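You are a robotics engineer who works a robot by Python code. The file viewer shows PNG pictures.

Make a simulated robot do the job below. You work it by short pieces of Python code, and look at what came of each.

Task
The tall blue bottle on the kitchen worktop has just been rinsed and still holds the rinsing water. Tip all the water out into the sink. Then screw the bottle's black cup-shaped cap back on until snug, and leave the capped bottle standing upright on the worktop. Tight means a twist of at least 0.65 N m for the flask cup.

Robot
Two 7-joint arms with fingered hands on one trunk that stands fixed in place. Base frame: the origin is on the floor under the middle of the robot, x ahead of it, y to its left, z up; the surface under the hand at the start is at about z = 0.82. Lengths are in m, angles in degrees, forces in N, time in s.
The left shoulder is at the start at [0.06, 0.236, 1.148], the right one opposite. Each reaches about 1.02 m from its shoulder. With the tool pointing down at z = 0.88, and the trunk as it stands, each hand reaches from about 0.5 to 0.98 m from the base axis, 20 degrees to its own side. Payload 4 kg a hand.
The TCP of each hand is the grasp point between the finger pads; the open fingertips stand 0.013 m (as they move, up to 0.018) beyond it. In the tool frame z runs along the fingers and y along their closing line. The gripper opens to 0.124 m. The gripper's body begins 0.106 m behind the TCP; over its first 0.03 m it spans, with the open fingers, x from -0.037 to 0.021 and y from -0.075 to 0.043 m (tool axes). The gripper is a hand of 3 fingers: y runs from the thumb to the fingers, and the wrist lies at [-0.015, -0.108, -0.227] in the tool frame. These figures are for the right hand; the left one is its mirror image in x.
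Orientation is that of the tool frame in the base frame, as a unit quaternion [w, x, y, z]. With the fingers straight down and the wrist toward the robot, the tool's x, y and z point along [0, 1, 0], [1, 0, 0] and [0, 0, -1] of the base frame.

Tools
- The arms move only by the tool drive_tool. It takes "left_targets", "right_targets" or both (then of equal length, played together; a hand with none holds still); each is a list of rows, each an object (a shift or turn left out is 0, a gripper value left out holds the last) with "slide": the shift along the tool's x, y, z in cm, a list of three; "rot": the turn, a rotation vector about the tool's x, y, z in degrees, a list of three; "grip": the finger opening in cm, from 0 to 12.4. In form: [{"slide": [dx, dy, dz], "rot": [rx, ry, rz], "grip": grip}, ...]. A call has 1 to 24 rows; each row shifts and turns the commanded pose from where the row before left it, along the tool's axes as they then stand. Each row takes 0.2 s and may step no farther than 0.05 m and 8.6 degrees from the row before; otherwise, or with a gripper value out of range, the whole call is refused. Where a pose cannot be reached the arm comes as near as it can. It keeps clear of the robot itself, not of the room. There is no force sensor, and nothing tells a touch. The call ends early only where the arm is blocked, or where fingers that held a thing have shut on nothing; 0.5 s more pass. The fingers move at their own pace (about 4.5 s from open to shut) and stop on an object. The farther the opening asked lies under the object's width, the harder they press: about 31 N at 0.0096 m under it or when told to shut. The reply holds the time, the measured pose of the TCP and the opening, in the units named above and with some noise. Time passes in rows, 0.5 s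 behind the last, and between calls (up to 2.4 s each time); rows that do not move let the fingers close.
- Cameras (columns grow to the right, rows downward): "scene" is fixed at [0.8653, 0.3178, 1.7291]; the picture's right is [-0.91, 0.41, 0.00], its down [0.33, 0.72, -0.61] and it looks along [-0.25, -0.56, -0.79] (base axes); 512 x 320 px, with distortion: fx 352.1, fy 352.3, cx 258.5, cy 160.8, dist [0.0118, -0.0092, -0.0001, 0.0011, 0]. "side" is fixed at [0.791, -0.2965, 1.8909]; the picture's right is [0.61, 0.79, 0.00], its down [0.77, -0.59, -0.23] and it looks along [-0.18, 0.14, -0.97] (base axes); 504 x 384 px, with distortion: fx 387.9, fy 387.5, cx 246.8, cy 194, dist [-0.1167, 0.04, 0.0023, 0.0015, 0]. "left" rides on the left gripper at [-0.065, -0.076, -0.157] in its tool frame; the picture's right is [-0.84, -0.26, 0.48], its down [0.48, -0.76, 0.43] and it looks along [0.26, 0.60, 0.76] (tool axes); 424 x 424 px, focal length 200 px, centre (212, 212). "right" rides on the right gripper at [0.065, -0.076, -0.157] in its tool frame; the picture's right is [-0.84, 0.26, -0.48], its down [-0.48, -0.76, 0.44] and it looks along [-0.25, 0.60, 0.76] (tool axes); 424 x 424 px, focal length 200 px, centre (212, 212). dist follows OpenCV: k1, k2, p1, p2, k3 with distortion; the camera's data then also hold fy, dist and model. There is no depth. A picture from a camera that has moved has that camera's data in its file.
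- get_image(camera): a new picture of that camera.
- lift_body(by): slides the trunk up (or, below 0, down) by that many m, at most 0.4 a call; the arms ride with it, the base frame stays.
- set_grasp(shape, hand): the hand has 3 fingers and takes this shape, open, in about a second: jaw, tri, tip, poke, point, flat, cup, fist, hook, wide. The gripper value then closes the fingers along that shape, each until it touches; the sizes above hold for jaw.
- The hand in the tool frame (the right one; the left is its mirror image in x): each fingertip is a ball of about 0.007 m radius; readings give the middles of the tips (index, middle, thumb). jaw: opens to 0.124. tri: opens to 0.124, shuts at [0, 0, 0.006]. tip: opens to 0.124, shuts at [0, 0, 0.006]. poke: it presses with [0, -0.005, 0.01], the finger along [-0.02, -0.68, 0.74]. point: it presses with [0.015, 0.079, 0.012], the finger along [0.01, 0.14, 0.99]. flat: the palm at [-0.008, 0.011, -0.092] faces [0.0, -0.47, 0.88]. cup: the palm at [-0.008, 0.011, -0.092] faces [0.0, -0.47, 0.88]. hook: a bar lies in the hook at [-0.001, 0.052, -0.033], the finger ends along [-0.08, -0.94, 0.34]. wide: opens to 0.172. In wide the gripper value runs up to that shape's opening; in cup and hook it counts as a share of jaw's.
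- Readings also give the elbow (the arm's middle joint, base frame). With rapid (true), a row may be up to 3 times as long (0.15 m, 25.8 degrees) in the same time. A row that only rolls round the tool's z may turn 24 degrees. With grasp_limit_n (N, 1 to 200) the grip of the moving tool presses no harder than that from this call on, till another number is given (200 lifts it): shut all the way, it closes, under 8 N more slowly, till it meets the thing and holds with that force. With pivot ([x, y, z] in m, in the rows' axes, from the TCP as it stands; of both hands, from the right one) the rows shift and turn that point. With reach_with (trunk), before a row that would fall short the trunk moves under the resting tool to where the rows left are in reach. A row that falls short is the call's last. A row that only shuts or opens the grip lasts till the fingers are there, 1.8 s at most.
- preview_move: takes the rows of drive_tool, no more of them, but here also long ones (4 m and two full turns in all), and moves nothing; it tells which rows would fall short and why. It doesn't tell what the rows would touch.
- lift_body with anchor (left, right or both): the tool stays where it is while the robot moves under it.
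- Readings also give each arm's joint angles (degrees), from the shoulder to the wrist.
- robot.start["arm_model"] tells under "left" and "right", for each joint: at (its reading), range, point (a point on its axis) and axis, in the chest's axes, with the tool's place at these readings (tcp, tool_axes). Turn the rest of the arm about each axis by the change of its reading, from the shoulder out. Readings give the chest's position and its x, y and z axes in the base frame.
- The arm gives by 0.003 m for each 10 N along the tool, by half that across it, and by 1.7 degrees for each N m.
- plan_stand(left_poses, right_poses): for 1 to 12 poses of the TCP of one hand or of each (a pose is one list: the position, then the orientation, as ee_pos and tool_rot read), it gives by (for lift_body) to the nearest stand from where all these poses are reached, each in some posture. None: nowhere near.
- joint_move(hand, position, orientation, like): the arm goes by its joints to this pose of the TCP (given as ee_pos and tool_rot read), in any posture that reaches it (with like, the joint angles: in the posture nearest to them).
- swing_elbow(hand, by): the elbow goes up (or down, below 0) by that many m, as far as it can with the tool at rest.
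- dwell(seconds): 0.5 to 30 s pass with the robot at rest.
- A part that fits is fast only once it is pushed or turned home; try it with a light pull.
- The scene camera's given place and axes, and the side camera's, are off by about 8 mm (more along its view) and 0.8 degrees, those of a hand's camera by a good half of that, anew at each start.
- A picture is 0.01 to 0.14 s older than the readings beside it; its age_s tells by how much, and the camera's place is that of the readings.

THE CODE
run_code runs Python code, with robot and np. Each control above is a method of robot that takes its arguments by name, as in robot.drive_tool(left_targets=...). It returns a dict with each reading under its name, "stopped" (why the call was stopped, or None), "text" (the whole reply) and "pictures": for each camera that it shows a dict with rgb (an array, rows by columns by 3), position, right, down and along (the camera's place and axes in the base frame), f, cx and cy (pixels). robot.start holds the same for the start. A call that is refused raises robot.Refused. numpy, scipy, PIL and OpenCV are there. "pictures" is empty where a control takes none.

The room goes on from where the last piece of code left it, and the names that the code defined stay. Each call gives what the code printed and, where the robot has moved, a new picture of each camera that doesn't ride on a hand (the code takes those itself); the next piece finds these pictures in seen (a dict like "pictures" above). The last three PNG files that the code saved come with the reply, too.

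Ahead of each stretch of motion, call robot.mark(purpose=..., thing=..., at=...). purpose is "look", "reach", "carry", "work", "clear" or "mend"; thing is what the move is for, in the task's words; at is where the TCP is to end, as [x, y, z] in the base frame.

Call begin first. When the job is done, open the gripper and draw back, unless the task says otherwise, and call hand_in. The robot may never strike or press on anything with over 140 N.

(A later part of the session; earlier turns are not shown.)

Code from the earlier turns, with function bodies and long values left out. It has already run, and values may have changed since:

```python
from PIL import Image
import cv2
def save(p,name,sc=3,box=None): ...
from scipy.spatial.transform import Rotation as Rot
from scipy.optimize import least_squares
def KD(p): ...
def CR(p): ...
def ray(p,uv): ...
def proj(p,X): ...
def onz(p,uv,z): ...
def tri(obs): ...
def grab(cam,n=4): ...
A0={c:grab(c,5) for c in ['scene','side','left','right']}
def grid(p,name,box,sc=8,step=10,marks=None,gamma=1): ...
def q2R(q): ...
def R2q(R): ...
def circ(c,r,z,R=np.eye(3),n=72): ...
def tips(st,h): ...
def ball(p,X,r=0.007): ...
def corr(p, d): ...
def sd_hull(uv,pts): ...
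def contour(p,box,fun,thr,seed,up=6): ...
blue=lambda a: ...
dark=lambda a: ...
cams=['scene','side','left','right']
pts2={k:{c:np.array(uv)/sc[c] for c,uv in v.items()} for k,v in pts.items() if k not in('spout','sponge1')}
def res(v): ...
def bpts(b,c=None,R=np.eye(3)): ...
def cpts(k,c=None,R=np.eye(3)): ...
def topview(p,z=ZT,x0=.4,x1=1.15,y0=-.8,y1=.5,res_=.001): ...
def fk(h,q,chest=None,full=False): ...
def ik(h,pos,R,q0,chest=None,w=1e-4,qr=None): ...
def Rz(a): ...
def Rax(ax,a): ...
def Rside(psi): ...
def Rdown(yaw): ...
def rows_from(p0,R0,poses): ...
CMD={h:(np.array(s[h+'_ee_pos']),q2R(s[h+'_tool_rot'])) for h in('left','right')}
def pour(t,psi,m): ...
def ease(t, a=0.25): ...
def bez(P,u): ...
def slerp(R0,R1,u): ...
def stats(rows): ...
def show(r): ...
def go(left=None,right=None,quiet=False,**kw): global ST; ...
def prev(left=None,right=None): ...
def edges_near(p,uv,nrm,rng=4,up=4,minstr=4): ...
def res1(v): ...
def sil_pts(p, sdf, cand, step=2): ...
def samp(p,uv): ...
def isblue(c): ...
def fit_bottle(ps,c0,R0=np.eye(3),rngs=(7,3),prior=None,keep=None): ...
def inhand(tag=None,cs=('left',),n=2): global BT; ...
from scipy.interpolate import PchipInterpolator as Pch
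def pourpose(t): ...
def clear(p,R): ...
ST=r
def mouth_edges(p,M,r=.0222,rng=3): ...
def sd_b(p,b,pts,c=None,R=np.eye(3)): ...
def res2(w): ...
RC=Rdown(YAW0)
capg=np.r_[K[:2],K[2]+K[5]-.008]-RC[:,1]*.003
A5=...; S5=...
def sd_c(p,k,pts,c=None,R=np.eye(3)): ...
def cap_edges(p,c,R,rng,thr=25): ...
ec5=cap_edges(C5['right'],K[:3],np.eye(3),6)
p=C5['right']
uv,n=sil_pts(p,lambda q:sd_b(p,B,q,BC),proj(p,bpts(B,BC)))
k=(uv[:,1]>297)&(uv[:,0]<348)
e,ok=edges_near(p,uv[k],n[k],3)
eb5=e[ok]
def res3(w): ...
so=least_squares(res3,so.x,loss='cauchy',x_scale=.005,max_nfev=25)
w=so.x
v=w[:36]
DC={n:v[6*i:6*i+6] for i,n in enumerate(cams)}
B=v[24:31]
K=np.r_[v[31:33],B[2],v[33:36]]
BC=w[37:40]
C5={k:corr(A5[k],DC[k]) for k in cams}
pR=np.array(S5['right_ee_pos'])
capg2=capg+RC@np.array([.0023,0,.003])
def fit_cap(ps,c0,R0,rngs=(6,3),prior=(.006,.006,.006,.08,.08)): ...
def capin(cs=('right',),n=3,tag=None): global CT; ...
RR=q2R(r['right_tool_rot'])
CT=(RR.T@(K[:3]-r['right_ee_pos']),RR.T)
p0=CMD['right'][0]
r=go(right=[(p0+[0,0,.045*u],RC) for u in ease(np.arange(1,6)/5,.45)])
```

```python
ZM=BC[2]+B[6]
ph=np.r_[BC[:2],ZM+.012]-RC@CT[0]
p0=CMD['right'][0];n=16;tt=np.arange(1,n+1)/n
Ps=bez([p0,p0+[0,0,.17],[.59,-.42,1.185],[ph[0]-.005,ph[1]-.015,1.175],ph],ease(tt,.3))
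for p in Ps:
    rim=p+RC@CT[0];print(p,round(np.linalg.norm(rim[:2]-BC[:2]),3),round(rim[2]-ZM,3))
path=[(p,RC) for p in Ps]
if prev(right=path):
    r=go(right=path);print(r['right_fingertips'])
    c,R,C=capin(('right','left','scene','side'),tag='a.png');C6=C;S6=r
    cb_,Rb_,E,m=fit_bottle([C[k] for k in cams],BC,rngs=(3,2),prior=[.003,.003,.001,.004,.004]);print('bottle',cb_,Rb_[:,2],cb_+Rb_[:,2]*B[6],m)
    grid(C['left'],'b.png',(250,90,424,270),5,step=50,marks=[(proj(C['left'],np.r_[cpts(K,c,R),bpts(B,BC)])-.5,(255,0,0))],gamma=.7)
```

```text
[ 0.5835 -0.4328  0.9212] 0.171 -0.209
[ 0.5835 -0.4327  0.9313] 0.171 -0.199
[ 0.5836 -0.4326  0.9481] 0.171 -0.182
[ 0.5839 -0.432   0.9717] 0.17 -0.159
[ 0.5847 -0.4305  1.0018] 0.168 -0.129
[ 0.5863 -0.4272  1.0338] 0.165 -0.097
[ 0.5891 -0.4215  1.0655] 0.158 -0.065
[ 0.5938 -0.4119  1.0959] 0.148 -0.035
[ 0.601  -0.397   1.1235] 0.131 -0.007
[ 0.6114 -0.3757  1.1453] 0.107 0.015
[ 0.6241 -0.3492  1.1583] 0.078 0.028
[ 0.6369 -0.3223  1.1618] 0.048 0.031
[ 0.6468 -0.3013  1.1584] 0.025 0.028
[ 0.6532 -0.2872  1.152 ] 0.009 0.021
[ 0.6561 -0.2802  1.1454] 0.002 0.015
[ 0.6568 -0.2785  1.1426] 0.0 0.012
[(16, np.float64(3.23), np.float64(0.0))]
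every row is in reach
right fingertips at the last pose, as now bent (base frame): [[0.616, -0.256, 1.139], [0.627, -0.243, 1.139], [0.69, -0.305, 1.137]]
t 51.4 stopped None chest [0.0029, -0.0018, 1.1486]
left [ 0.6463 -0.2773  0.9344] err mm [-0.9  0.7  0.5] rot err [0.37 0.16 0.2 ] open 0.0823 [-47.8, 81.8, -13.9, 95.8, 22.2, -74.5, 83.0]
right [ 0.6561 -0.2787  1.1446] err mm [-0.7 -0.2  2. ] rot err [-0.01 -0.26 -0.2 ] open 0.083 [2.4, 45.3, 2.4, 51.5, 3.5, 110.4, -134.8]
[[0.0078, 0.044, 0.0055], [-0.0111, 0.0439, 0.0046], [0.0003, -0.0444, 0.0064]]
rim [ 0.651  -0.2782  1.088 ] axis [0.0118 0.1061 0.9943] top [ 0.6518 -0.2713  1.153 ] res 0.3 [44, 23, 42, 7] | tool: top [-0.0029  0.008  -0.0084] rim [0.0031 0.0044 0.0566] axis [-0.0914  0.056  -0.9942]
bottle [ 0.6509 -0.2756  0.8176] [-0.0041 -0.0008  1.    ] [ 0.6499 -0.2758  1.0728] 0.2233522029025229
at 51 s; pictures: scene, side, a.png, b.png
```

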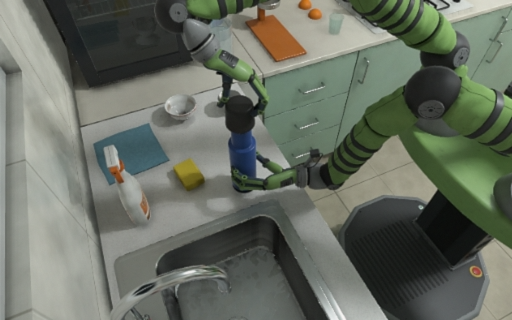

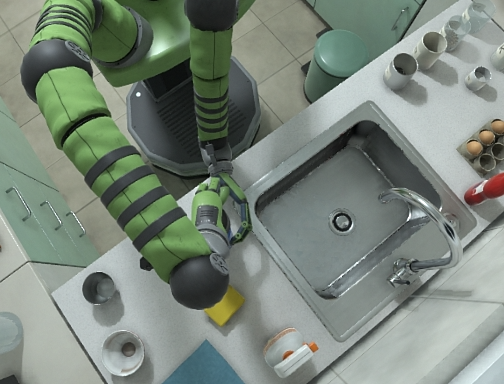

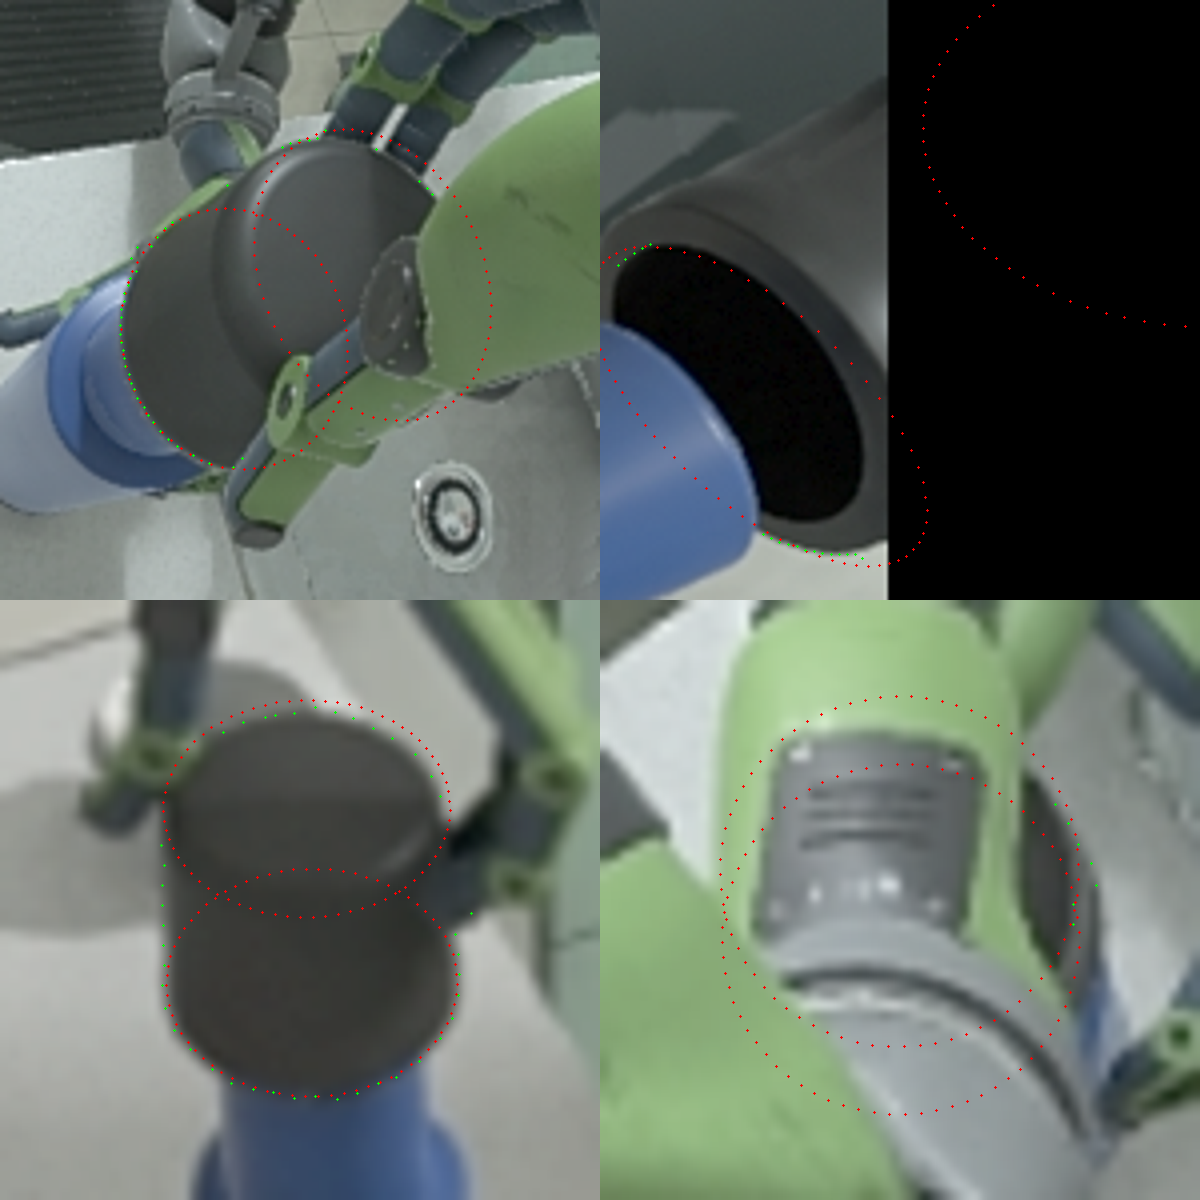

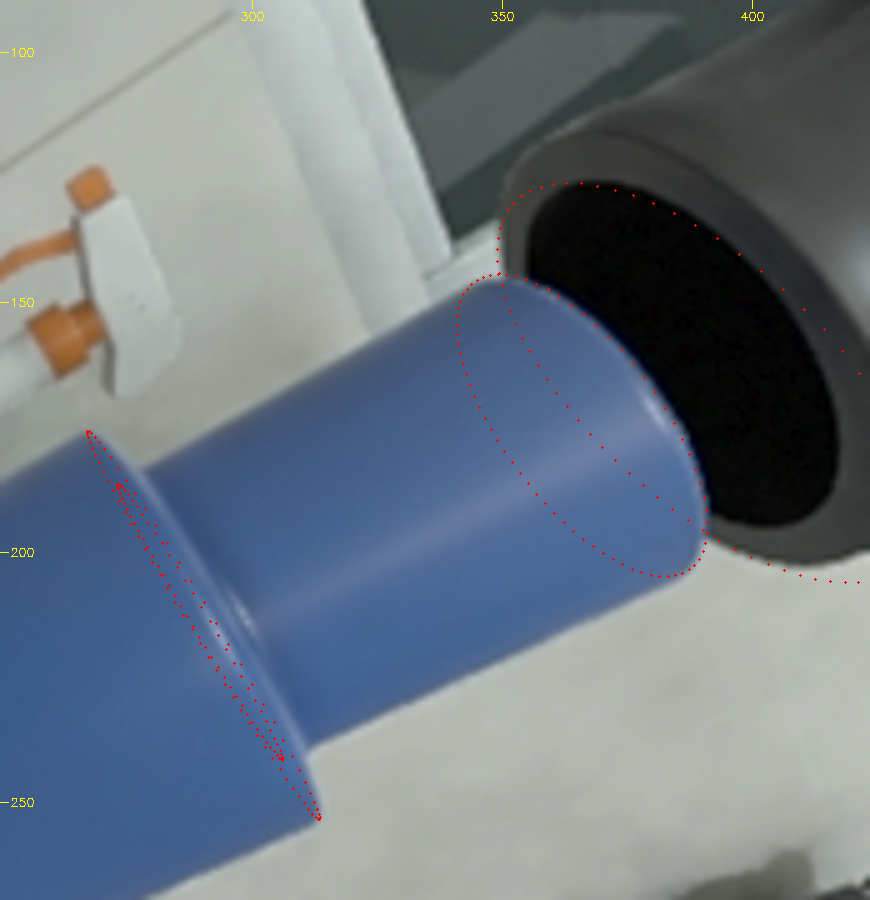

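```python
C6={k:corr(grab(k,5),DC[k]) for k in cams}
pl=C6['left']
ci=contour(pl,(345,115,424,205),dark,-22,(395,165))
uvn=proj(pl,circ(BC,B[5],B[6]));ci=ci[sd_hull(uvn,ci)>3]
RR=q2R(S6['right_tool_rot']);pR=np.array(S6['right_ee_pos'])
c0=pR+RR@np.array([.0019,.0058,.0576])
def pose6(x):return c0+x[:3],Rot.from_rotvec([x[3],x[4],0]).as_matrix()
x=np.r_[np.zeros(5),.029]
for it in range(3):
    c,R=pose6(x);E={k:cap_edges(C6[k],c,R,(4 if it==0 else 2.5) if k=='right' else 2) for k in (cams if it else ['scene','right'])}
    def f(x):
        c,R=pose6(x)
        return np.concatenate([sd_c(C6[k],K,e,c,R)/.5 for k,e in E.items() if len(e)]+[sd_hull(proj(pl,circ(c,x[5],0,R)),ci)/.7])
    so=least_squares(f,x,loss='soft_l1',x_scale=.003);x=so.x;c,R=pose6(x)
    print(c,R[:,2],x[5],np.median(abs(so.fun)),{k:len(e) for k,e in E.items()})
cb_,Rb_,Eb,m=fit_bottle([C6[k] for k in cams],BC,rngs=(3,2),prior=[.003,.003,.001,.004,.004]);print('mouth',cb_+Rb_[:,2]*B[6])
print('tool: rim',RR.T@(c-pR),'axis',RR.T@R[:,2],'top',RR.T@(c+R[:,2]*K[5]-pR))
grid(pl,'a.png',(300,80,424,230),6,step=50,marks=[(proj(pl,np.r_[cpts(K,c,R),circ(c,x[5],0,R)])-.5,(255,0,0)),(np.r_[ci,E['left']]-.5,(0,255,0)),(proj(pl,circ(cb_,B[5],c[2]-cb_[2],Rb_))-.5,(255,255,0))],gamma=.6)
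grid(C6['right'],'b.png',(110,200,260,340),6,step=50,marks=[(proj(C6['right'],np.r_[cpts(K,c,R),bpts(B,cb_,Rb_)])-.5,(255,0,0)),(E['right']-.5,(0,255,0))],gamma=.6)
grid(C6['scene'],'c.png',(205,85,280,200),8,step=50,marks=[(proj(C6['scene'],np.r_[cpts(K,c,R),bpts(B,cb_,Rb_)])-.5,(255,0,0)),(E['scene']-.5,(0,255,0))],gamma=.6)
```

```text
[ 0.6507 -0.2726  1.0872] [ 0.0346 -0.1382  0.9898] 0.029890907071838745 3.0134229339301 {'scene': 44, 'right': 42}
[ 0.6512 -0.2726  1.0876] [ 0.0372 -0.1278  0.9911] 0.029966156896078462 2.703744712985342 {'scene': 45, 'side': 9, 'left': 14, 'right': 41}
[ 0.6513 -0.2726  1.0878] [ 0.0361 -0.1212  0.992 ] 0.029950495144099233 2.7475315969076974 {'scene': 44, 'side': 10, 'left': 15, 'right': 41}
mouth [ 0.6499 -0.2758  1.0728]
tool: rim [-0.0014  0.0078  0.0568] axis [ 0.0665 -0.1093 -0.9918] top [ 0.0029  0.0006 -0.008 ]
at 51 s; pictures: a.png, b.png, c.png
```

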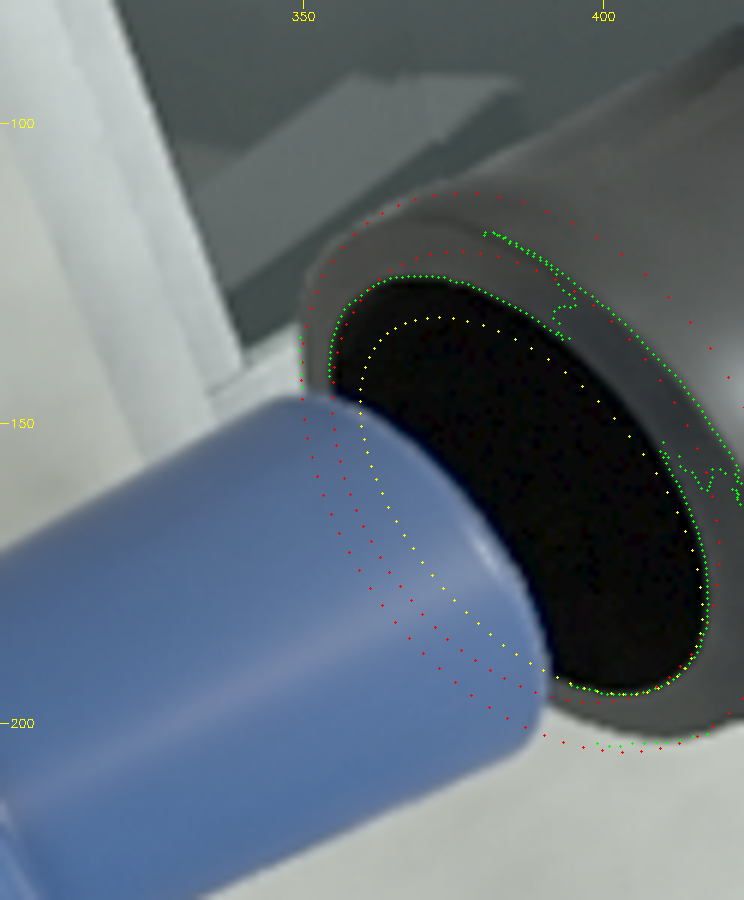

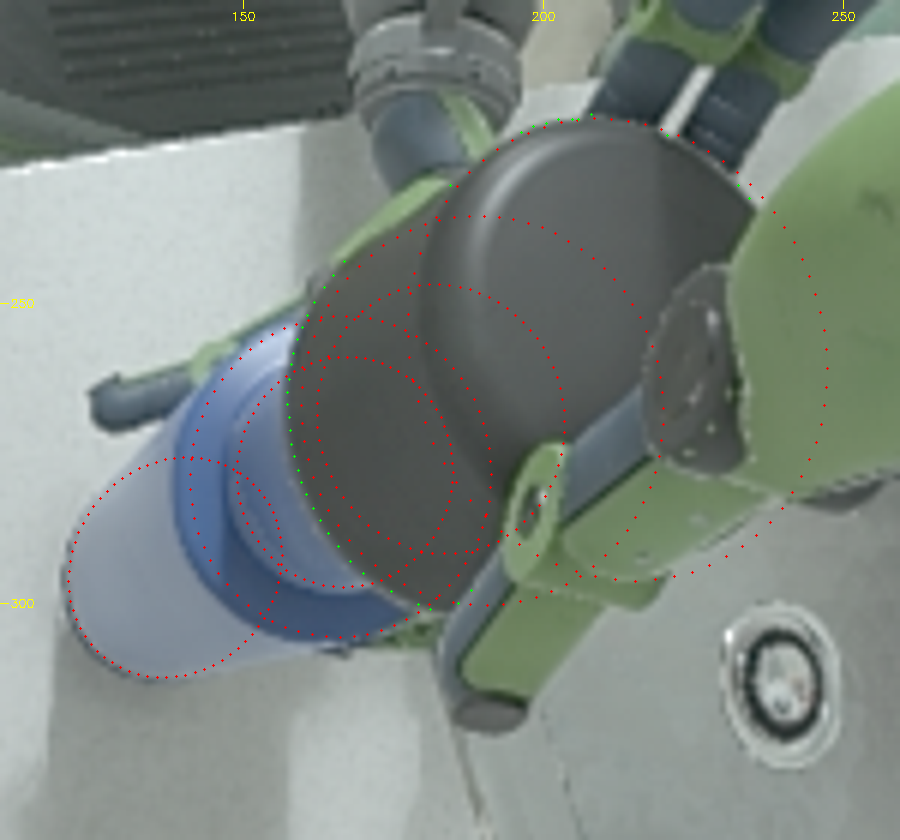

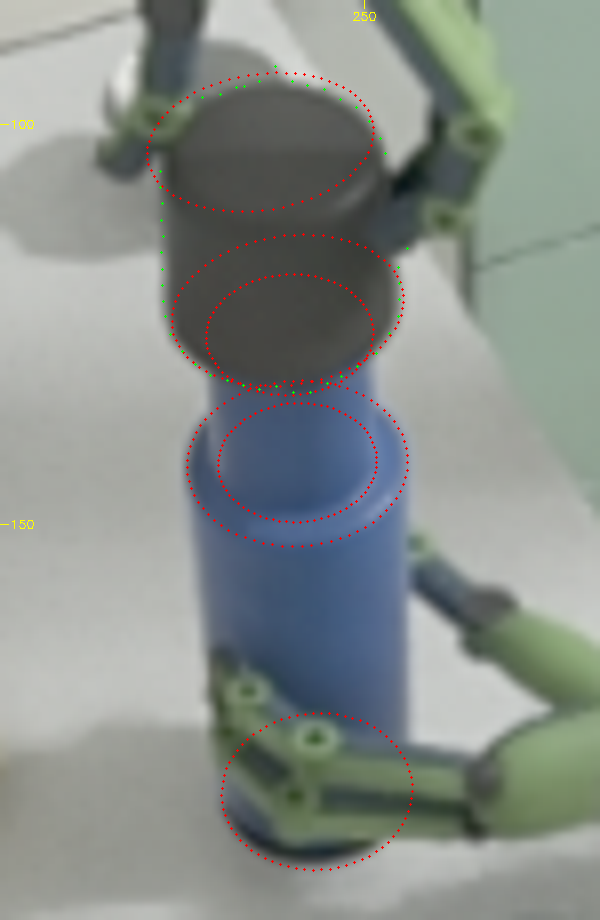

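```python
ci=contour(pl,(345,115,424,205),dark,-10,(395,165));ci=ci[sd_hull(uvn,ci)>3]
def bot_edges(p,c,R,rng,keep=None):
    uv,n=sil_pts(p,lambda q:sd_b(p,B,q,c,R),proj(p,bpts(B,c,R)))
    e,ok=edges_near(p,uv,n,rng);i=samp(p,e-2.5*n);o=samp(p,e+2.5*n)
    ok&=((i[:,2]-i[:,1])>10)&((o[:,2]-o[:,1])<6)&(o.mean(1)>90)&((o[:,1]-o[:,2])<22)
    return e[ok]
EB={k:bot_edges(C6[k],BC,np.eye(3),5 if k=='right' else 2) for k in('left','right','scene')}
x=np.r_[np.zeros(5),.029,np.zeros(18)];ks=['left','right','scene']
def camsx(x):return {k:corr(C6[k],x[6+6*i:12+6*i]) for i,k in enumerate(ks)}
for it in range(3):
    c,R=pose6(x);Cx=camsx(x);E={k:cap_edges(Cx[k],c,R,(4 if it==0 else 2.5) if k=='right' else 2) for k in (ks if it else ['scene','right'])}
    def f(x):
        c,R=pose6(x);Cx=camsx(x)
        return np.concatenate([sd_c(Cx[k],K,e,c,R)/.5 for k,e in E.items() if len(e)]+[sd_b(Cx[k],B,e,BC)/.5 for k,e in EB.items()]+[sd_hull(proj(Cx['left'],circ(c,x[5],0,R)),ci)/.7,x[6:]/np.tile([.0007]*3+[.003]*3,3)])
    so=least_squares(f,x,loss='soft_l1',x_scale=.003);x=so.x;c,R=pose6(x)
    print(c,R[:,2],x[5],np.median(abs(so.fun)),{k:len(e) for k,e in E.items()})
print(x[6:].reshape(3,6)*[1000,1000,1000,57.3,57.3,57.3],BC)
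print('tool: rim',RR.T@(c-pR),'axis',RR.T@R[:,2],'top',RR.T@(c+R[:,2]*K[5]-pR))
Cx=camsx(x);p=Cx['left']
grid(p,'a.png',(300,80,424,230),6,step=50,marks=[(proj(p,np.r_[cpts(K,c,R),circ(c,x[5],0,R)])-.5,(255,0,0)),(np.r_[ci,E['left']]-.5,(0,255,0)),(proj(p,circ(BC,B[5],c[2]-BC[2]))-.5,(255,255,0))],gamma=.6)
for k,n_,box,z in[('right','b.png',(110,200,260,340),6),('scene','c.png',(205,85,280,200),8)]:
    grid(Cx[k],n_,box,z,step=50,marks=[(proj(Cx[k],np.r_[cpts(K,c,R),bpts(B,BC)])-.5,(255,0,0)),(np.r_[E[k],EB[k]]-.5,(0,255,0))],gamma=.6)
```

```text
[ 0.6523 -0.2732  1.0874] [0.0063 0.0052 1.    ] 0.029621736126319118 0.20671451312222391 {'scene': 44, 'right': 42}
[ 0.6527 -0.2734  1.0878] [-0.0015  0.0126  0.9999] 0.029770718176825178 0.23812273755456226 {'left': 20, 'right': 43, 'scene': 44}
[ 0.6528 -0.2734  1.0879] [-0.002   0.0131  0.9999] 0.02978441743834105 0.2390787170335966 {'left': 20, 'right': 42, 'scene': 44}
[[ 0.2708  0.0867  1.4329  0.0109 -0.1094  0.2491]
 [ 4.472   0.5778 -0.3015 -0.0691  0.0034 -0.3697]
 [ 0.0142  0.0514 -0.1585  0.0488  0.0054 -0.0051]] [ 0.6511 -0.2762  0.8178]
tool: rim [-0.0017  0.0062  0.0567] axis [-0.0115  0.0065 -0.9999] top [-0.0025  0.0066 -0.0086]
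at 51 s; pictures: a.png, b.png, c.png
```

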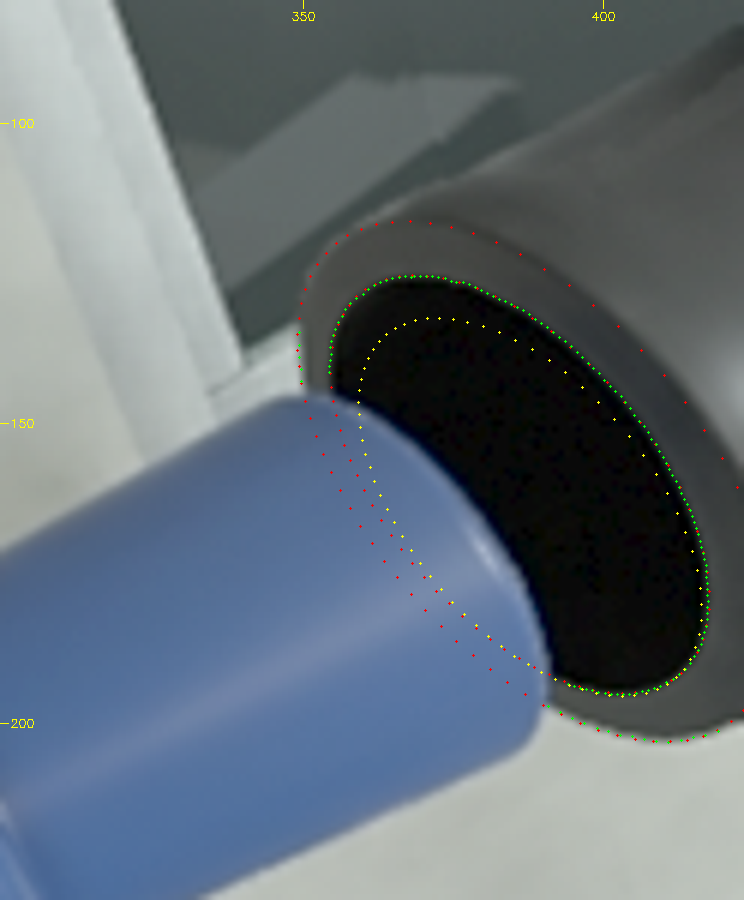

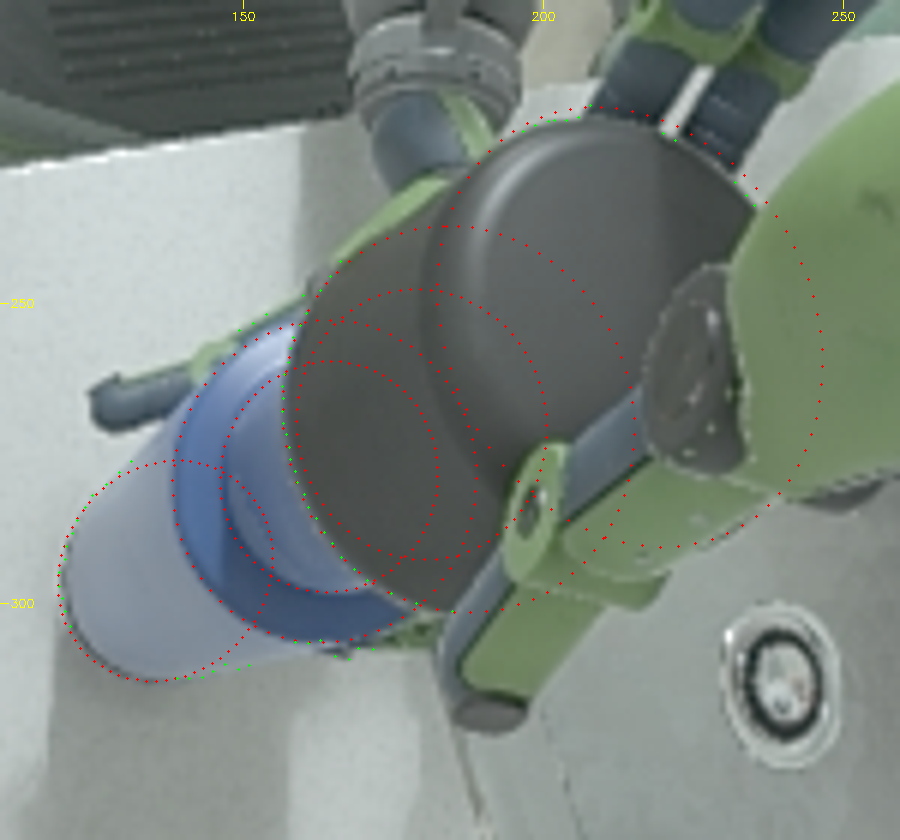

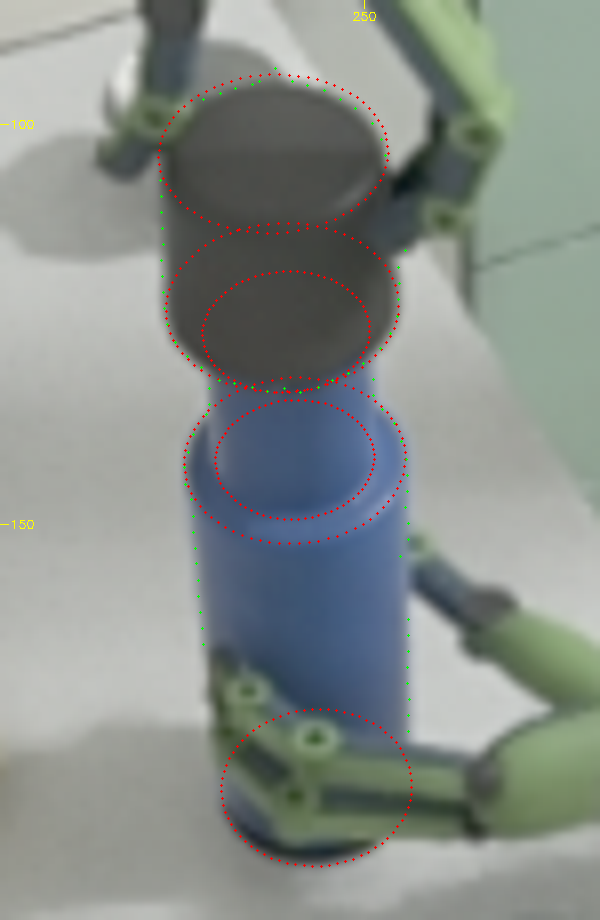

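```python
p0=CMD['right'][0];dxy=np.r_[BC[:2]-c[:2],0];dz=BC[2]+.203-c[2]
n=12;tt=np.arange(1,n+1)/n
zz=Pch([0,.08,.25,.5,.75,.92,1],[0,.02,.15,.52,.86,.975,1])(tt)
path=[(p0+dxy*min(1,(i+1)/2)+[0,0,dz*zz[i]],RC) for i in range(n)]
robot.mark(purpose='carry',thing='black cup-shaped cap',at=[float(a) for a in path[-1][0]])
r=go(right=path);print(r['right_fingertips'],dz)
CAPX=np.array([0,0,.203,0,0.])
def meas(tag=None,n=3,ks=('left','scene','right')):
    # bottle pose from the left hand's camera, cap pose against the bottle
    global CAPX,CM
    C={k:corr(grab(k,n),DC[k]) for k in ks};CM=C
    x=np.r_[np.zeros(5),CAPX,np.zeros(6)]
    def P(x):
        Rb=Rot.from_rotvec([x[3],x[4],0]).as_matrix();cb=BC+x[:3]
        Cx=dict(C)
        if 'right' in C:Cx['right']=corr(C['right'],x[10:])
        return cb,Rb,cb+Rb@x[5:8],Rb@Rot.from_rotvec([x[8],x[9],0]).as_matrix(),Cx
    for it,g in enumerate((6,3,2)):
        cb,Rb,cc,Rc,Cx=P(x)
        EB={k:bot_edges(Cx[k],cb,Rb,g if k in('left','right') else 2) for k in ks};E={k:cap_edges(Cx[k],cc,Rc,g if k in('left','right') else 2) for k in ks}
        def f(x):
            cb,Rb,cc,Rc,Cx=P(x)
            return np.concatenate([sd_c(Cx[k],K,e,cc,Rc)/.5 for k,e in E.items() if len(e)]+[sd_b(Cx[k],B,e,cb,Rb)/.5 for k,e in EB.items() if len(e)]+[x[:5]/[.001,.001,.0005,.02,.02],x[8:10]/.03,x[10:]/([.002]*3+[.003]*3)])
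        so=least_squares(f,x,loss='soft_l1' if it<2 else 'cauchy',x_scale=.003,max_nfev=15);x=so.x
    cb,Rb,cc,Rc,Cx=P(x);CAPX=x[5:10]
    print('bottle base d mm',(x[:3]*1000).round(1),'lean deg',np.degrees(Rb[:2,2]).round(2),'top d mm',((cb+Rb[:,2]*.25-BC)[:2]*1000).round(1),'| cap rel mm',(x[5:8]*1000).round(1),'tilt',np.degrees(x[8:10]).round(1),'res',np.median(abs(so.fun)).round(2))
    if tag:
        bx={'left':((244,90,424,270),4),'right':((110,180,290,360),4),'scene':((200,95,290,185),8),'side':((165,180,255,270),8)}
        Image.fromarray(np.hstack([grid(Cx[k],None,*bx[k],step=0,marks=[(proj(Cx[k],cpts(K,cc,Rc)[::2])-.5,(255,0,0)),(np.r_[E[k],EB[k]][::2]-.5,(0,255,0))],gamma=.65) for k in ks])).save(tag)
    return cb,Rb,cc,Rc
o=meas('a.png')
```

```text
t 54.2 stopped None chest [0.0027, -0.0018, 1.1486]
left [ 0.6462 -0.2773  0.9342] err mm [-1.   0.7  0.3] rot err [0.3  0.2  0.27] open 0.0823 [-47.8, 81.8, -13.8, 95.8, 22.2, -74.4, 83.0]
right [ 0.6531 -0.2803  1.0802] err mm [-2.   0.9  4.7] rot err [ 0.15 -0.31 -0.1 ] open 0.0826 [4.7, 46.3, 2.5, 59.2, 2.3, 101.9, -137.5]
[[0.0073, 0.0433, 0.0047], [-0.0111, 0.0439, 0.0046], [-0.0008, -0.0454, 0.007]] -0.06711186635471944
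bottle base d mm [-0.4  0.1  0.3] lean deg [-0.38  0.42] top d mm [-2.1  1.9] | cap rel mm [  1.5  -0.9 203. ] tilt [0.9 1. ] res 0.41
at 54 s; pictures: scene, side
```

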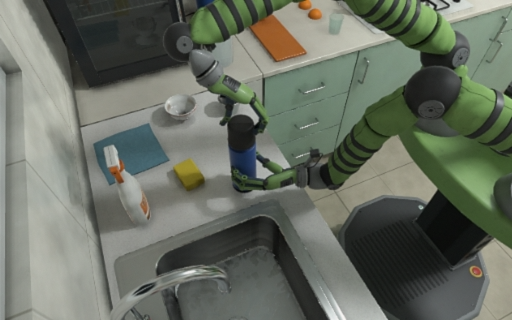

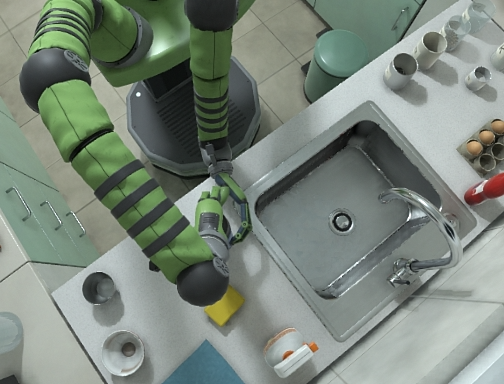

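```python
o=meas('m1.png');CM7=CM
grid(CM['left'],'m2.png',(240,90,424,280),6,step=10,gamma=.6)
```

```text
bottle base d mm [-0.3 -0.   0.3] lean deg [-0.42  0.46] top d mm [-2.1  2. ] | cap rel mm [  1.5  -0.9 203. ] tilt [1.  1.1] res 0.41
at 54 s; pictures: m2.png
```

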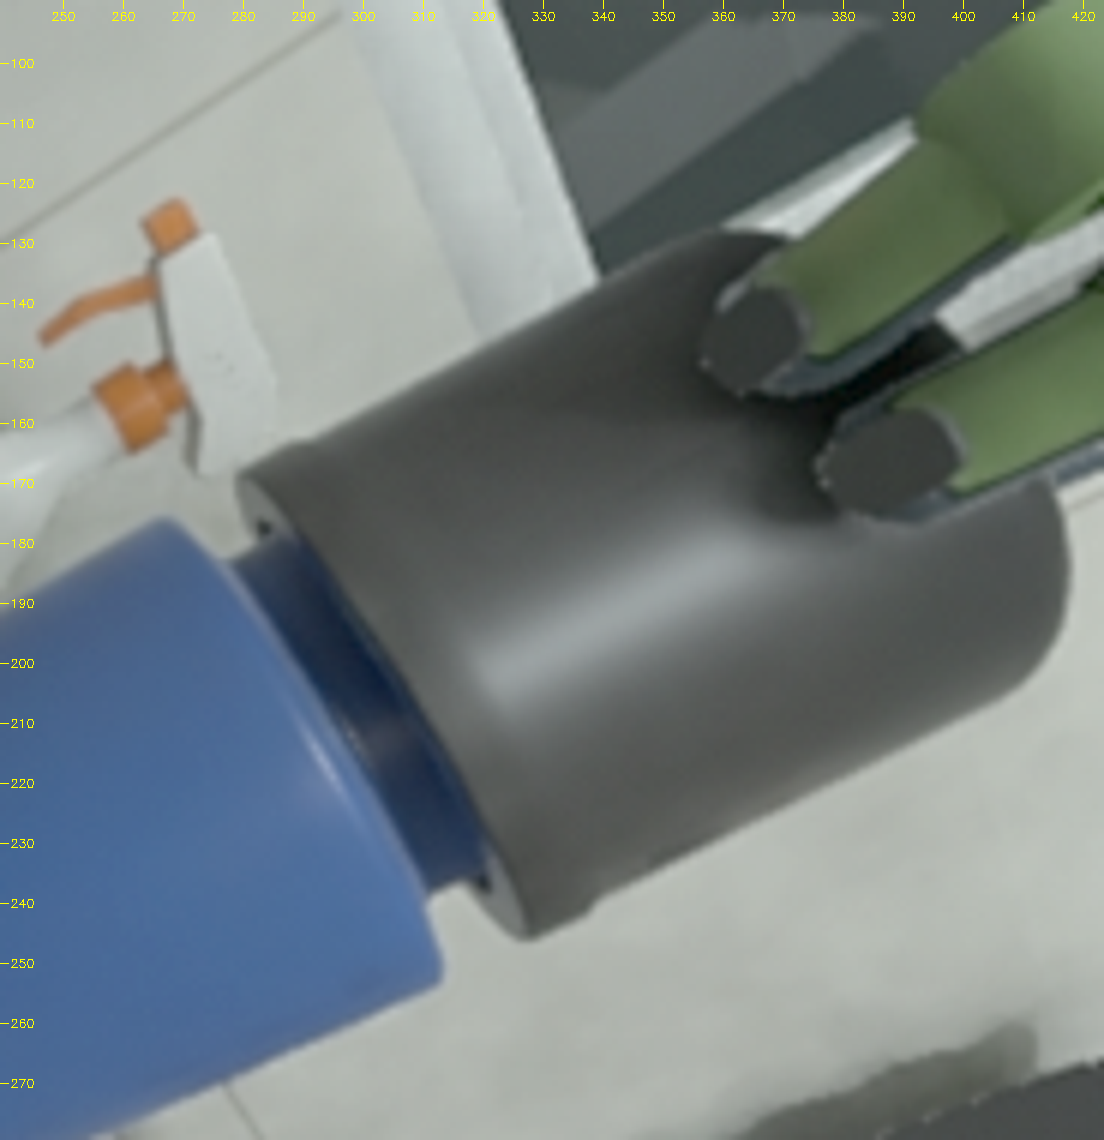

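```python
def elev(p,z0=.17,z1=.275,w=.055,res_=.0002):
    d=BC[:2]-p['position'][:2];D=np.linalg.norm(d);d/=D;rt=np.array([d[1],-d[0],0])
    o=BC-np.r_[d,0]*B[3]**2/D
    U,Z=np.meshgrid(np.arange(-w,w,res_),np.arange(z1,z0,-res_))
    uv=proj(p,o+U.ravel()[:,None]*rt+Z.ravel()[:,None]*[0,0,1]).reshape(*U.shape,2).astype(np.float32)-.5
    return cv2.remap(p['rgb'],uv[...,0],uv[...,1],cv2.INTER_CUBIC),U[0],Z[:,0]
def front(p,angs,zs):
    d=p['position'][:2]-BC[:2];a0=np.arctan2(d[1],d[0]);out=[]
    for a in np.radians(angs):
        X=BC+np.c_[np.full(len(zs),B[3]*np.cos(a0+a)),np.full(len(zs),B[3]*np.sin(a0+a)),zs];out.append(samp(p,proj(p,X)))
    return np.array(out)
REF={}
def bgrot(p,ref):
    # turn of the left camera against the far background, degrees about base axes
    g0=cv2.cvtColor(ref['rgb'],cv2.COLOR_RGB2GRAY);g1=cv2.cvtColor(p['rgb'],cv2.COLOR_RGB2GRAY)
    nm=lambda g:np.clip(128+150*(np.log(cv2.GaussianBlur(g.astype(np.float32),(0,0),.7)+10)-np.log(cv2.GaussianBlur(g.astype(np.float32),(0,0),5)+10)),0,255).astype(np.uint8)
    g0,g1=nm(g0),nm(g1)
    m=np.full(g0.shape,255,np.uint8)
    cv2.fillPoly(m,[np.array([(0,165),(140,130),(215,160),(280,140),(330,90),(330,0),(424,0),(424,250),(330,270),(250,305),(250,335),(120,350),(0,400)])],0)
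    f0=cv2.goodFeaturesToTrack(g0,150,.03,6,mask=m);f1,st,er=cv2.calcOpticalFlowPyrLK(g0,g1,f0,None,winSize=(13,13),maxLevel=2)
    k=st[:,0]>0;f0=f0[k,0]+.5;f1=f1[k,0]+.5
    d0=np.array([ray(ref,u)[1] for u in f0]);d1=np.array([ray(ref,u)[1] for u in f1]);o=ref['position']
    with np.errstate(divide='ignore'):
        ts=np.c_[(1.09-o[0])/d0[:,0],(.82-o[2])/d0[:,2],(-1.0-o[1])/d0[:,1]]
    ts[ts<0]=9;X=d0*ts.min(1)[:,None]
    def f(x):
        Y=X-x[3:];Y/=np.linalg.norm(Y,axis=1)[:,None]
        return np.r_[((Rot.from_rotvec(x[:3]).apply(d1)-Y)/.001).ravel(),(x[3:]-(p['position']-o))/.002]
    so=least_squares(f,np.zeros(6),loss='soft_l1',x_scale=.005);so=least_squares(f,so.x,loss='cauchy',x_scale=.005)
    return np.degrees(so.x[:3]).round(2),(so.x[3:]*1000).round(1)
GA=[]
def gauge(name='g.png'):
    p=corr(grab('left',4),DC['left']);REF.setdefault('p',p)
    print('left hand turn by picture',*bgrot(p,REF['p']),'by reading',np.degrees(Rot.from_matrix(CR(p).T@CR(REF['p'])).as_rotvec()).round(2),((p['position']-REF['p']['position'])*1000).round(1))
    zs=np.arange(.185,.215,.0001);F=front(p,np.arange(-40,41,4),zs).mean(0);b=(F[:,2]-F[:,0])/(F.sum(1)+15)
    half=(b[:40].mean()+b[-30:].mean())/2;zr=zs[np.where(b>half)[0].max()];print('cap rim height mm',round(zr*1000,1))
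    im,U,Z=elev(p);im=(255*(im/255.)**.65).astype(np.uint8)
    for z in np.arange(.175,.275,.005):y=int((Z[0]-z)/.0002);cv2.line(im,(0,y),(60,y),(255,0,0),1);cv2.putText(im,'%d'%round(z*1000),(2,y-2),0,.4,(255,0,0),1)
    GA.append((p,im,zr));Image.fromarray(np.hstack([g[1] for g in GA[-2:]])).save(name);return zr
REF['p']=C6['left'];gauge()
OFF=np.array([0,.0052,0]);AX=CMD['right'][0]+RC@OFF;print(AX)
def stroke(y0,y1,ax0,ax1,n,a=.12):
    u=ease(np.arange(1,n+1)/n,a);out=[]
    for t in u:
        R=Rdown(y0+(y1-y0)*t);out.append((ax0+(ax1-ax0)*t-R@OFF,R))
    return out
prev(right=stroke(140,-160,AX,AX-[0,0,.003],24,.01))
```

```text
left hand turn by picture [-0.01  0.11  0.02] [ 0.  -0.2  0.3] by reading [-0.   -0.01 -0.07] [-0.5  0.6  0.1]
cap rim height mm 203.9
[ 0.6511 -0.2779  1.0755]
[(24, np.float64(0.12), np.float64(12.63))]
every row is in reach
right fingertips at the last pose, as now bent (base frame): [[0.617, -0.298, 1.069], [0.61, -0.281, 1.069], [0.697, -0.26, 1.067]]
at 54 s; pictures: scene, side, g.png
```

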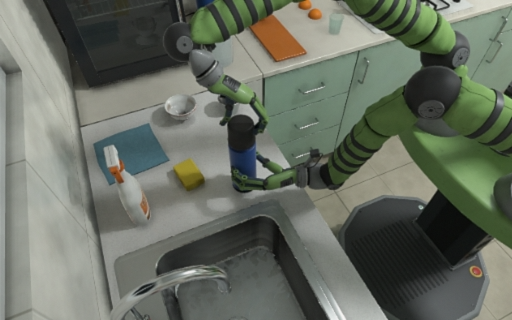

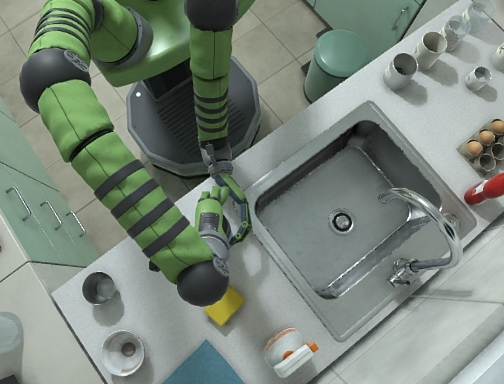

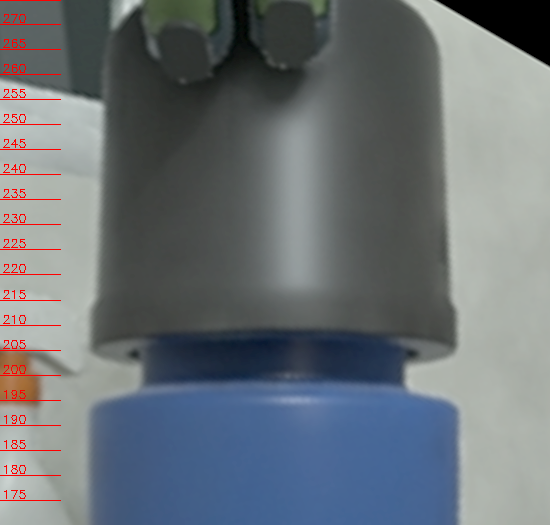

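```python
AX1=AX+[0,.0007,-.001];path=stroke(140,0,AX,AX1,19)
robot.mark(purpose='work',thing='screw the black cap onto the bottle',at=[float(a) for a in path[-1][0]])
r=go(right=path);print(r['right_fingertips'],r['left_fingertips'],r['right_elbow']);YAW=0;AX=AX1
gauge();o=meas()
```

```text
t 58.5 stopped None chest [0.0025, -0.0008, 1.1481]
left [ 0.6457 -0.2771  0.9339] err mm [-1.5  0.9 -0. ] rot err [ 0.22  0.06 -0.09] open 0.0823 [-47.8, 81.8, -13.9, 95.7, 22.0, -74.5, 83.0]
right [ 0.6451 -0.2757  1.0764] err mm [-0.8  1.5  1.9] rot err [ 0.16 -0.32 -0.16] open 0.0805 [-40.3, 24.7, -49.6, 110.8, 11.7, 13.4, -16.9]
[[0.0073, 0.0433, 0.0047], [-0.0096, 0.0446, 0.0051], [-0.0011, -0.0461, 0.0053]] [[-0.0078, 0.0424, 0.0056], [0.0093, 0.0437, 0.006], [0.0003, -0.0473, 0.0072]] [0.2252, -0.262, 1.5089]
left hand turn by picture [ 0.01 -0.03 -0.12] [-0.4  0.1  0.1] by reading [ 0.06  0.05 -0.16] [-1.1  0.7  0.4]
cap rim height mm 202.3
bottle base d mm [-1.1  0.5  0.3] lean deg [-0.55  0.2 ] top d mm [-3.5  1.4] | cap rel mm [  1.8  -1.1 201.8] tilt [ 0.4 -0.1] res 0.43
at 59 s; pictures: scene, side, g.png
```

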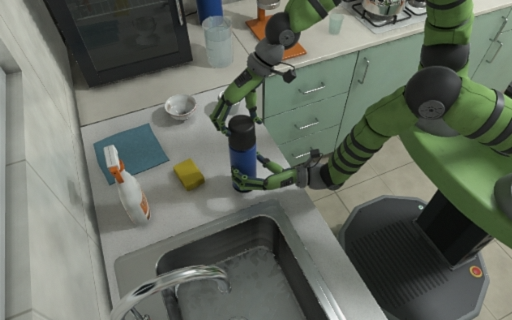

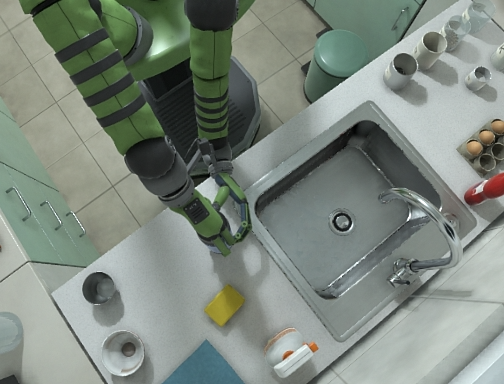

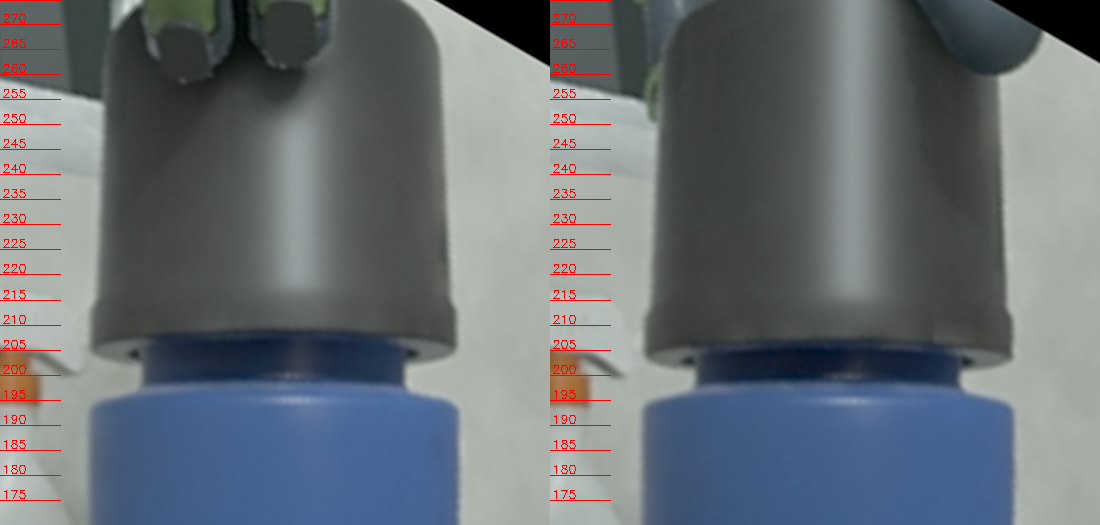

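```python
for y1 in(-70,-130,-165):
    n=int(np.ceil(abs(y1)/7.4));prev(right=stroke(0,y1,AX,AX+[0,0,.004*y1/360],n))
print(ST['text'])
```

```text
[(10, np.float64(0.07), np.float64(7.95))]
every row is in reach
right fingertips at the last pose, as now bent (base frame): [[0.67, -0.309, 1.069], [0.654, -0.317, 1.068], [0.631, -0.229, 1.068]]
[(18, np.float64(0.07), np.float64(8.21))]
every row is in reach
right fingertips at the last pose, as now bent (base frame): [[0.631, -0.311, 1.068], [0.617, -0.3, 1.067], [0.682, -0.237, 1.068]]
[(23, np.float64(0.07), np.float64(8.15))]
every row is in reach
right fingertips at the last pose, as now bent (base frame): [[0.615, -0.295, 1.068], [0.609, -0.278, 1.067], [0.699, -0.263, 1.067]]
time: 58.5
left_ee_pos: [0.6457, -0.2771, 0.9339]
left_tool_rot: [0.611, 0.355, 0.613, -0.353]
left_opening: 0.0823
left_shape: jaw
left_fingertips: [[-0.0078, 0.0424, 0.0056], [0.0093, 0.0437, 0.006], [0.0003, -0.0473, 0.0072]]
left_joint angles: [-47.8, 81.8, -13.9, 95.7, 22.0, -74.5, 83.0]
left_elbow: [0.3375, -0.03, 1.2619]
right_ee_pos: [0.6451, -0.2757, 1.0764]
right_tool_rot: [0.001, 0.708, 0.706, 0.003]
right_opening: 0.0805
right_shape: jaw
right_fingertips: [[0.0073, 0.0433, 0.0047], [-0.0096, 0.0446, 0.0051], [-0.0011, -0.0461, 0.0053]]
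right_joint angles: [-40.3, 24.7, -49.6, 110.8, 11.7, 13.4, -16.9]
right_elbow: [0.2252, -0.262, 1.5089]
right joints allow a turn about the tool's z of: [60.0, -190.0]
trunk travel left (down, up): [-0.511, 0.079]
chest position: [0.0025, -0.0008, 1.1481]
chest axes: [[1.0, 0.0, -0.002], [0.0, 1.0, 0.0011], [0.002, -0.0011, 1.0]]
at 59 s; pictures: scene, side
```

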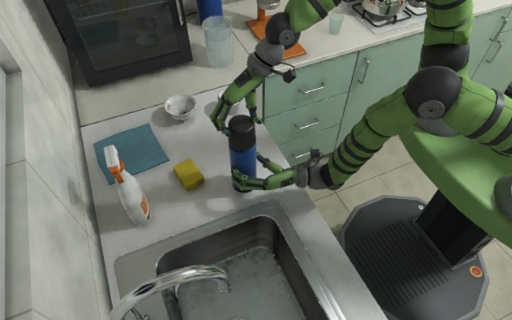

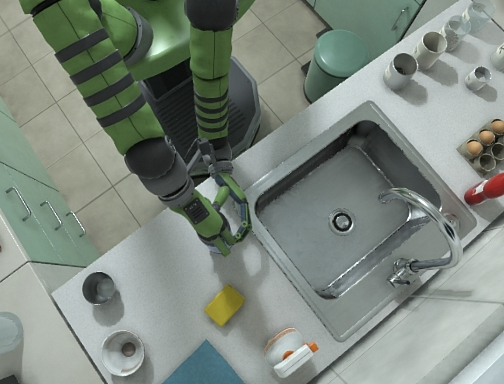

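```python
AX1=AX+[.0014,-.001,-.0015];path=stroke(0,-120,AX,AX1,17)
robot.mark(purpose='work',thing='screw the black cap onto the bottle',at=[float(a) for a in path[-1][0]])
r=go(right=path);print(r['right_fingertips'],r['left_fingertips'],r['right_elbow']);YAW=-120;AX=AX1
gauge();o=meas()
```

```text
t 63.4 stopped None chest [0.0023, 0.0003, 1.1479]
left [ 0.6461 -0.2757  0.9345] err mm [-1.1  2.3  0.6] rot err [0.23 0.24 0.2 ] open 0.0824 [-47.8, 81.8, -13.9, 95.7, 22.0, -74.3, 83.1]
right [ 0.6519 -0.2735  1.0752] err mm [-3.2  0.2  2.2] rot err [-0.17 -0.19  0.09] open 0.0797 [-44.5, 60.5, -67.1, 76.6, -0.9, 82.1, 112.2]
[[0.0073, 0.0433, 0.0047], [-0.0094, 0.0431, 0.0058], [0.0004, -0.0458, 0.006]] [[-0.0084, 0.044, 0.0065], [0.0093, 0.0437, 0.006], [0.0003, -0.0473, 0.0072]] [0.3411, -0.0882, 1.3965]
left hand turn by picture [-0.07  0.1  -0.08] [0.1 0.5 0.1] by reading [-0.13  0.1  -0.18] [0.5 0.2 0.9]
cap rim height mm 201.3
bottle base d mm [-0.3 -0.3  0.8] lean deg [-0.2   0.33] top d mm [-1.1  1.1] | cap rel mm [  1.5  -1.1 200.3] tilt [-0.3  0. ] res 0.42
at 63 s; pictures: scene, side, g.png
```

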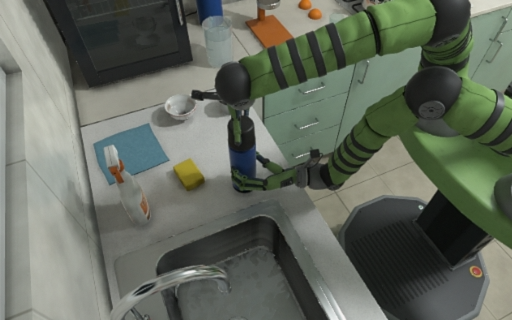

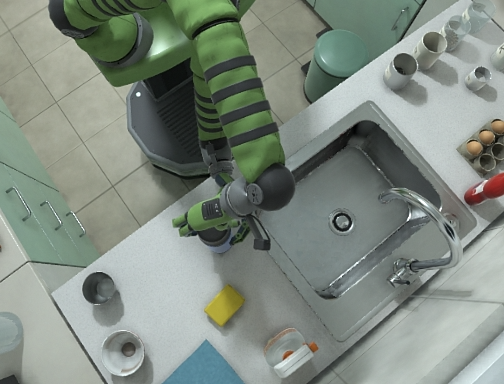

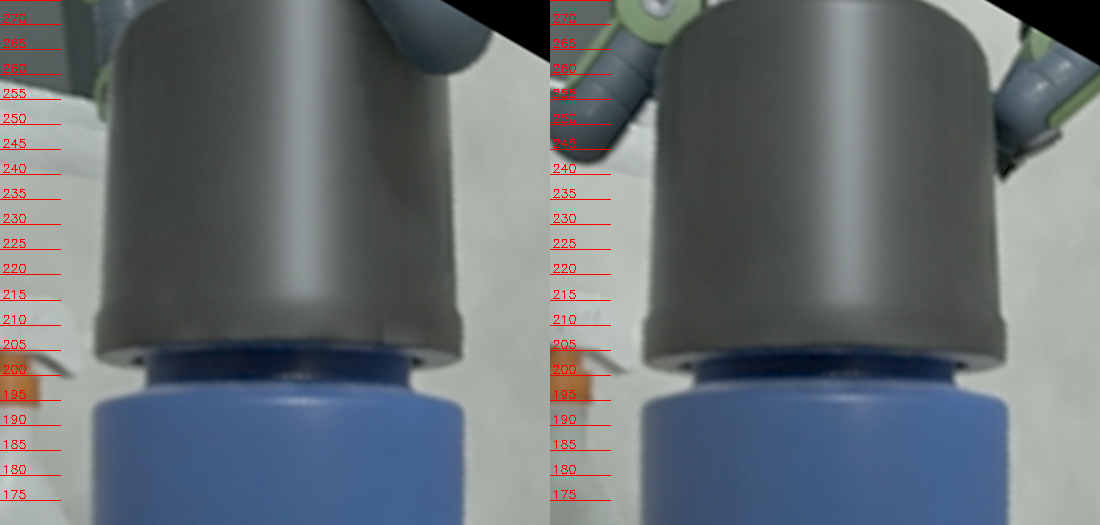

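```python
AX1=AX+[0,0,-.0005];path=stroke(-120,-165,AX,AX1,8,.25)
if prev(right=path):
    robot.mark(purpose='work',thing='screw the black cap onto the bottle',at=[float(a) for a in path[-1][0]])
    r=go(right=path);print(r['right_fingertips'],r['left_fingertips'],r['right_elbow'],r['left_elbow']);YAW=-165;AX=AX1
    gauge();o=meas()
```

```text
[(8, np.float64(0.07), np.float64(7.5))]
every row is in reach
right fingertips at the last pose, as now bent (base frame): [[0.617, -0.295, 1.068], [0.612, -0.279, 1.067], [0.701, -0.264, 1.067]]
t 65.6 stopped None chest [0.0025, 0.0001, 1.148]
left [ 0.6465 -0.2758  0.9346] err mm [-0.7  2.2  0.7] rot err [0.37 0.16 0.2 ] open 0.0826 [-47.8, 81.8, -13.9, 95.7, 22.0, -74.4, 83.0]
right [ 0.6563 -0.2766  1.0774] err mm [-1.2  0.2  4.9] rot err [-0.34  0.12 -0.05] open 0.0799 [-30.5, 64.5, -65.3, 57.9, 15.9, 109.5, 146.4]
[[0.0073, 0.0433, 0.0047], [-0.0094, 0.0431, 0.0058], [0.0004, -0.0458, 0.006]] [[-0.0084, 0.044, 0.0065], [0.0105, 0.0453, 0.0057], [-0.0002, -0.0473, 0.0059]] [0.3917, -0.1452, 1.3498] [0.3349, -0.0284, 1.2642]
left hand turn by picture [-0.01  0.   -0.07] [0.2 0.3 0.2] by reading [-0.08  0.01 -0.16] [0.8 0.  0.9]
cap rim height mm 201.2
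bottle base d mm [ 0.5 -0.9  1. ] lean deg [-0.1   0.53] top d mm [0.1 1.5] | cap rel mm [  3.   -2.  200.4] tilt [-1.3 -1.6] res 0.4
at 66 s; pictures: scene, side, g.png
```

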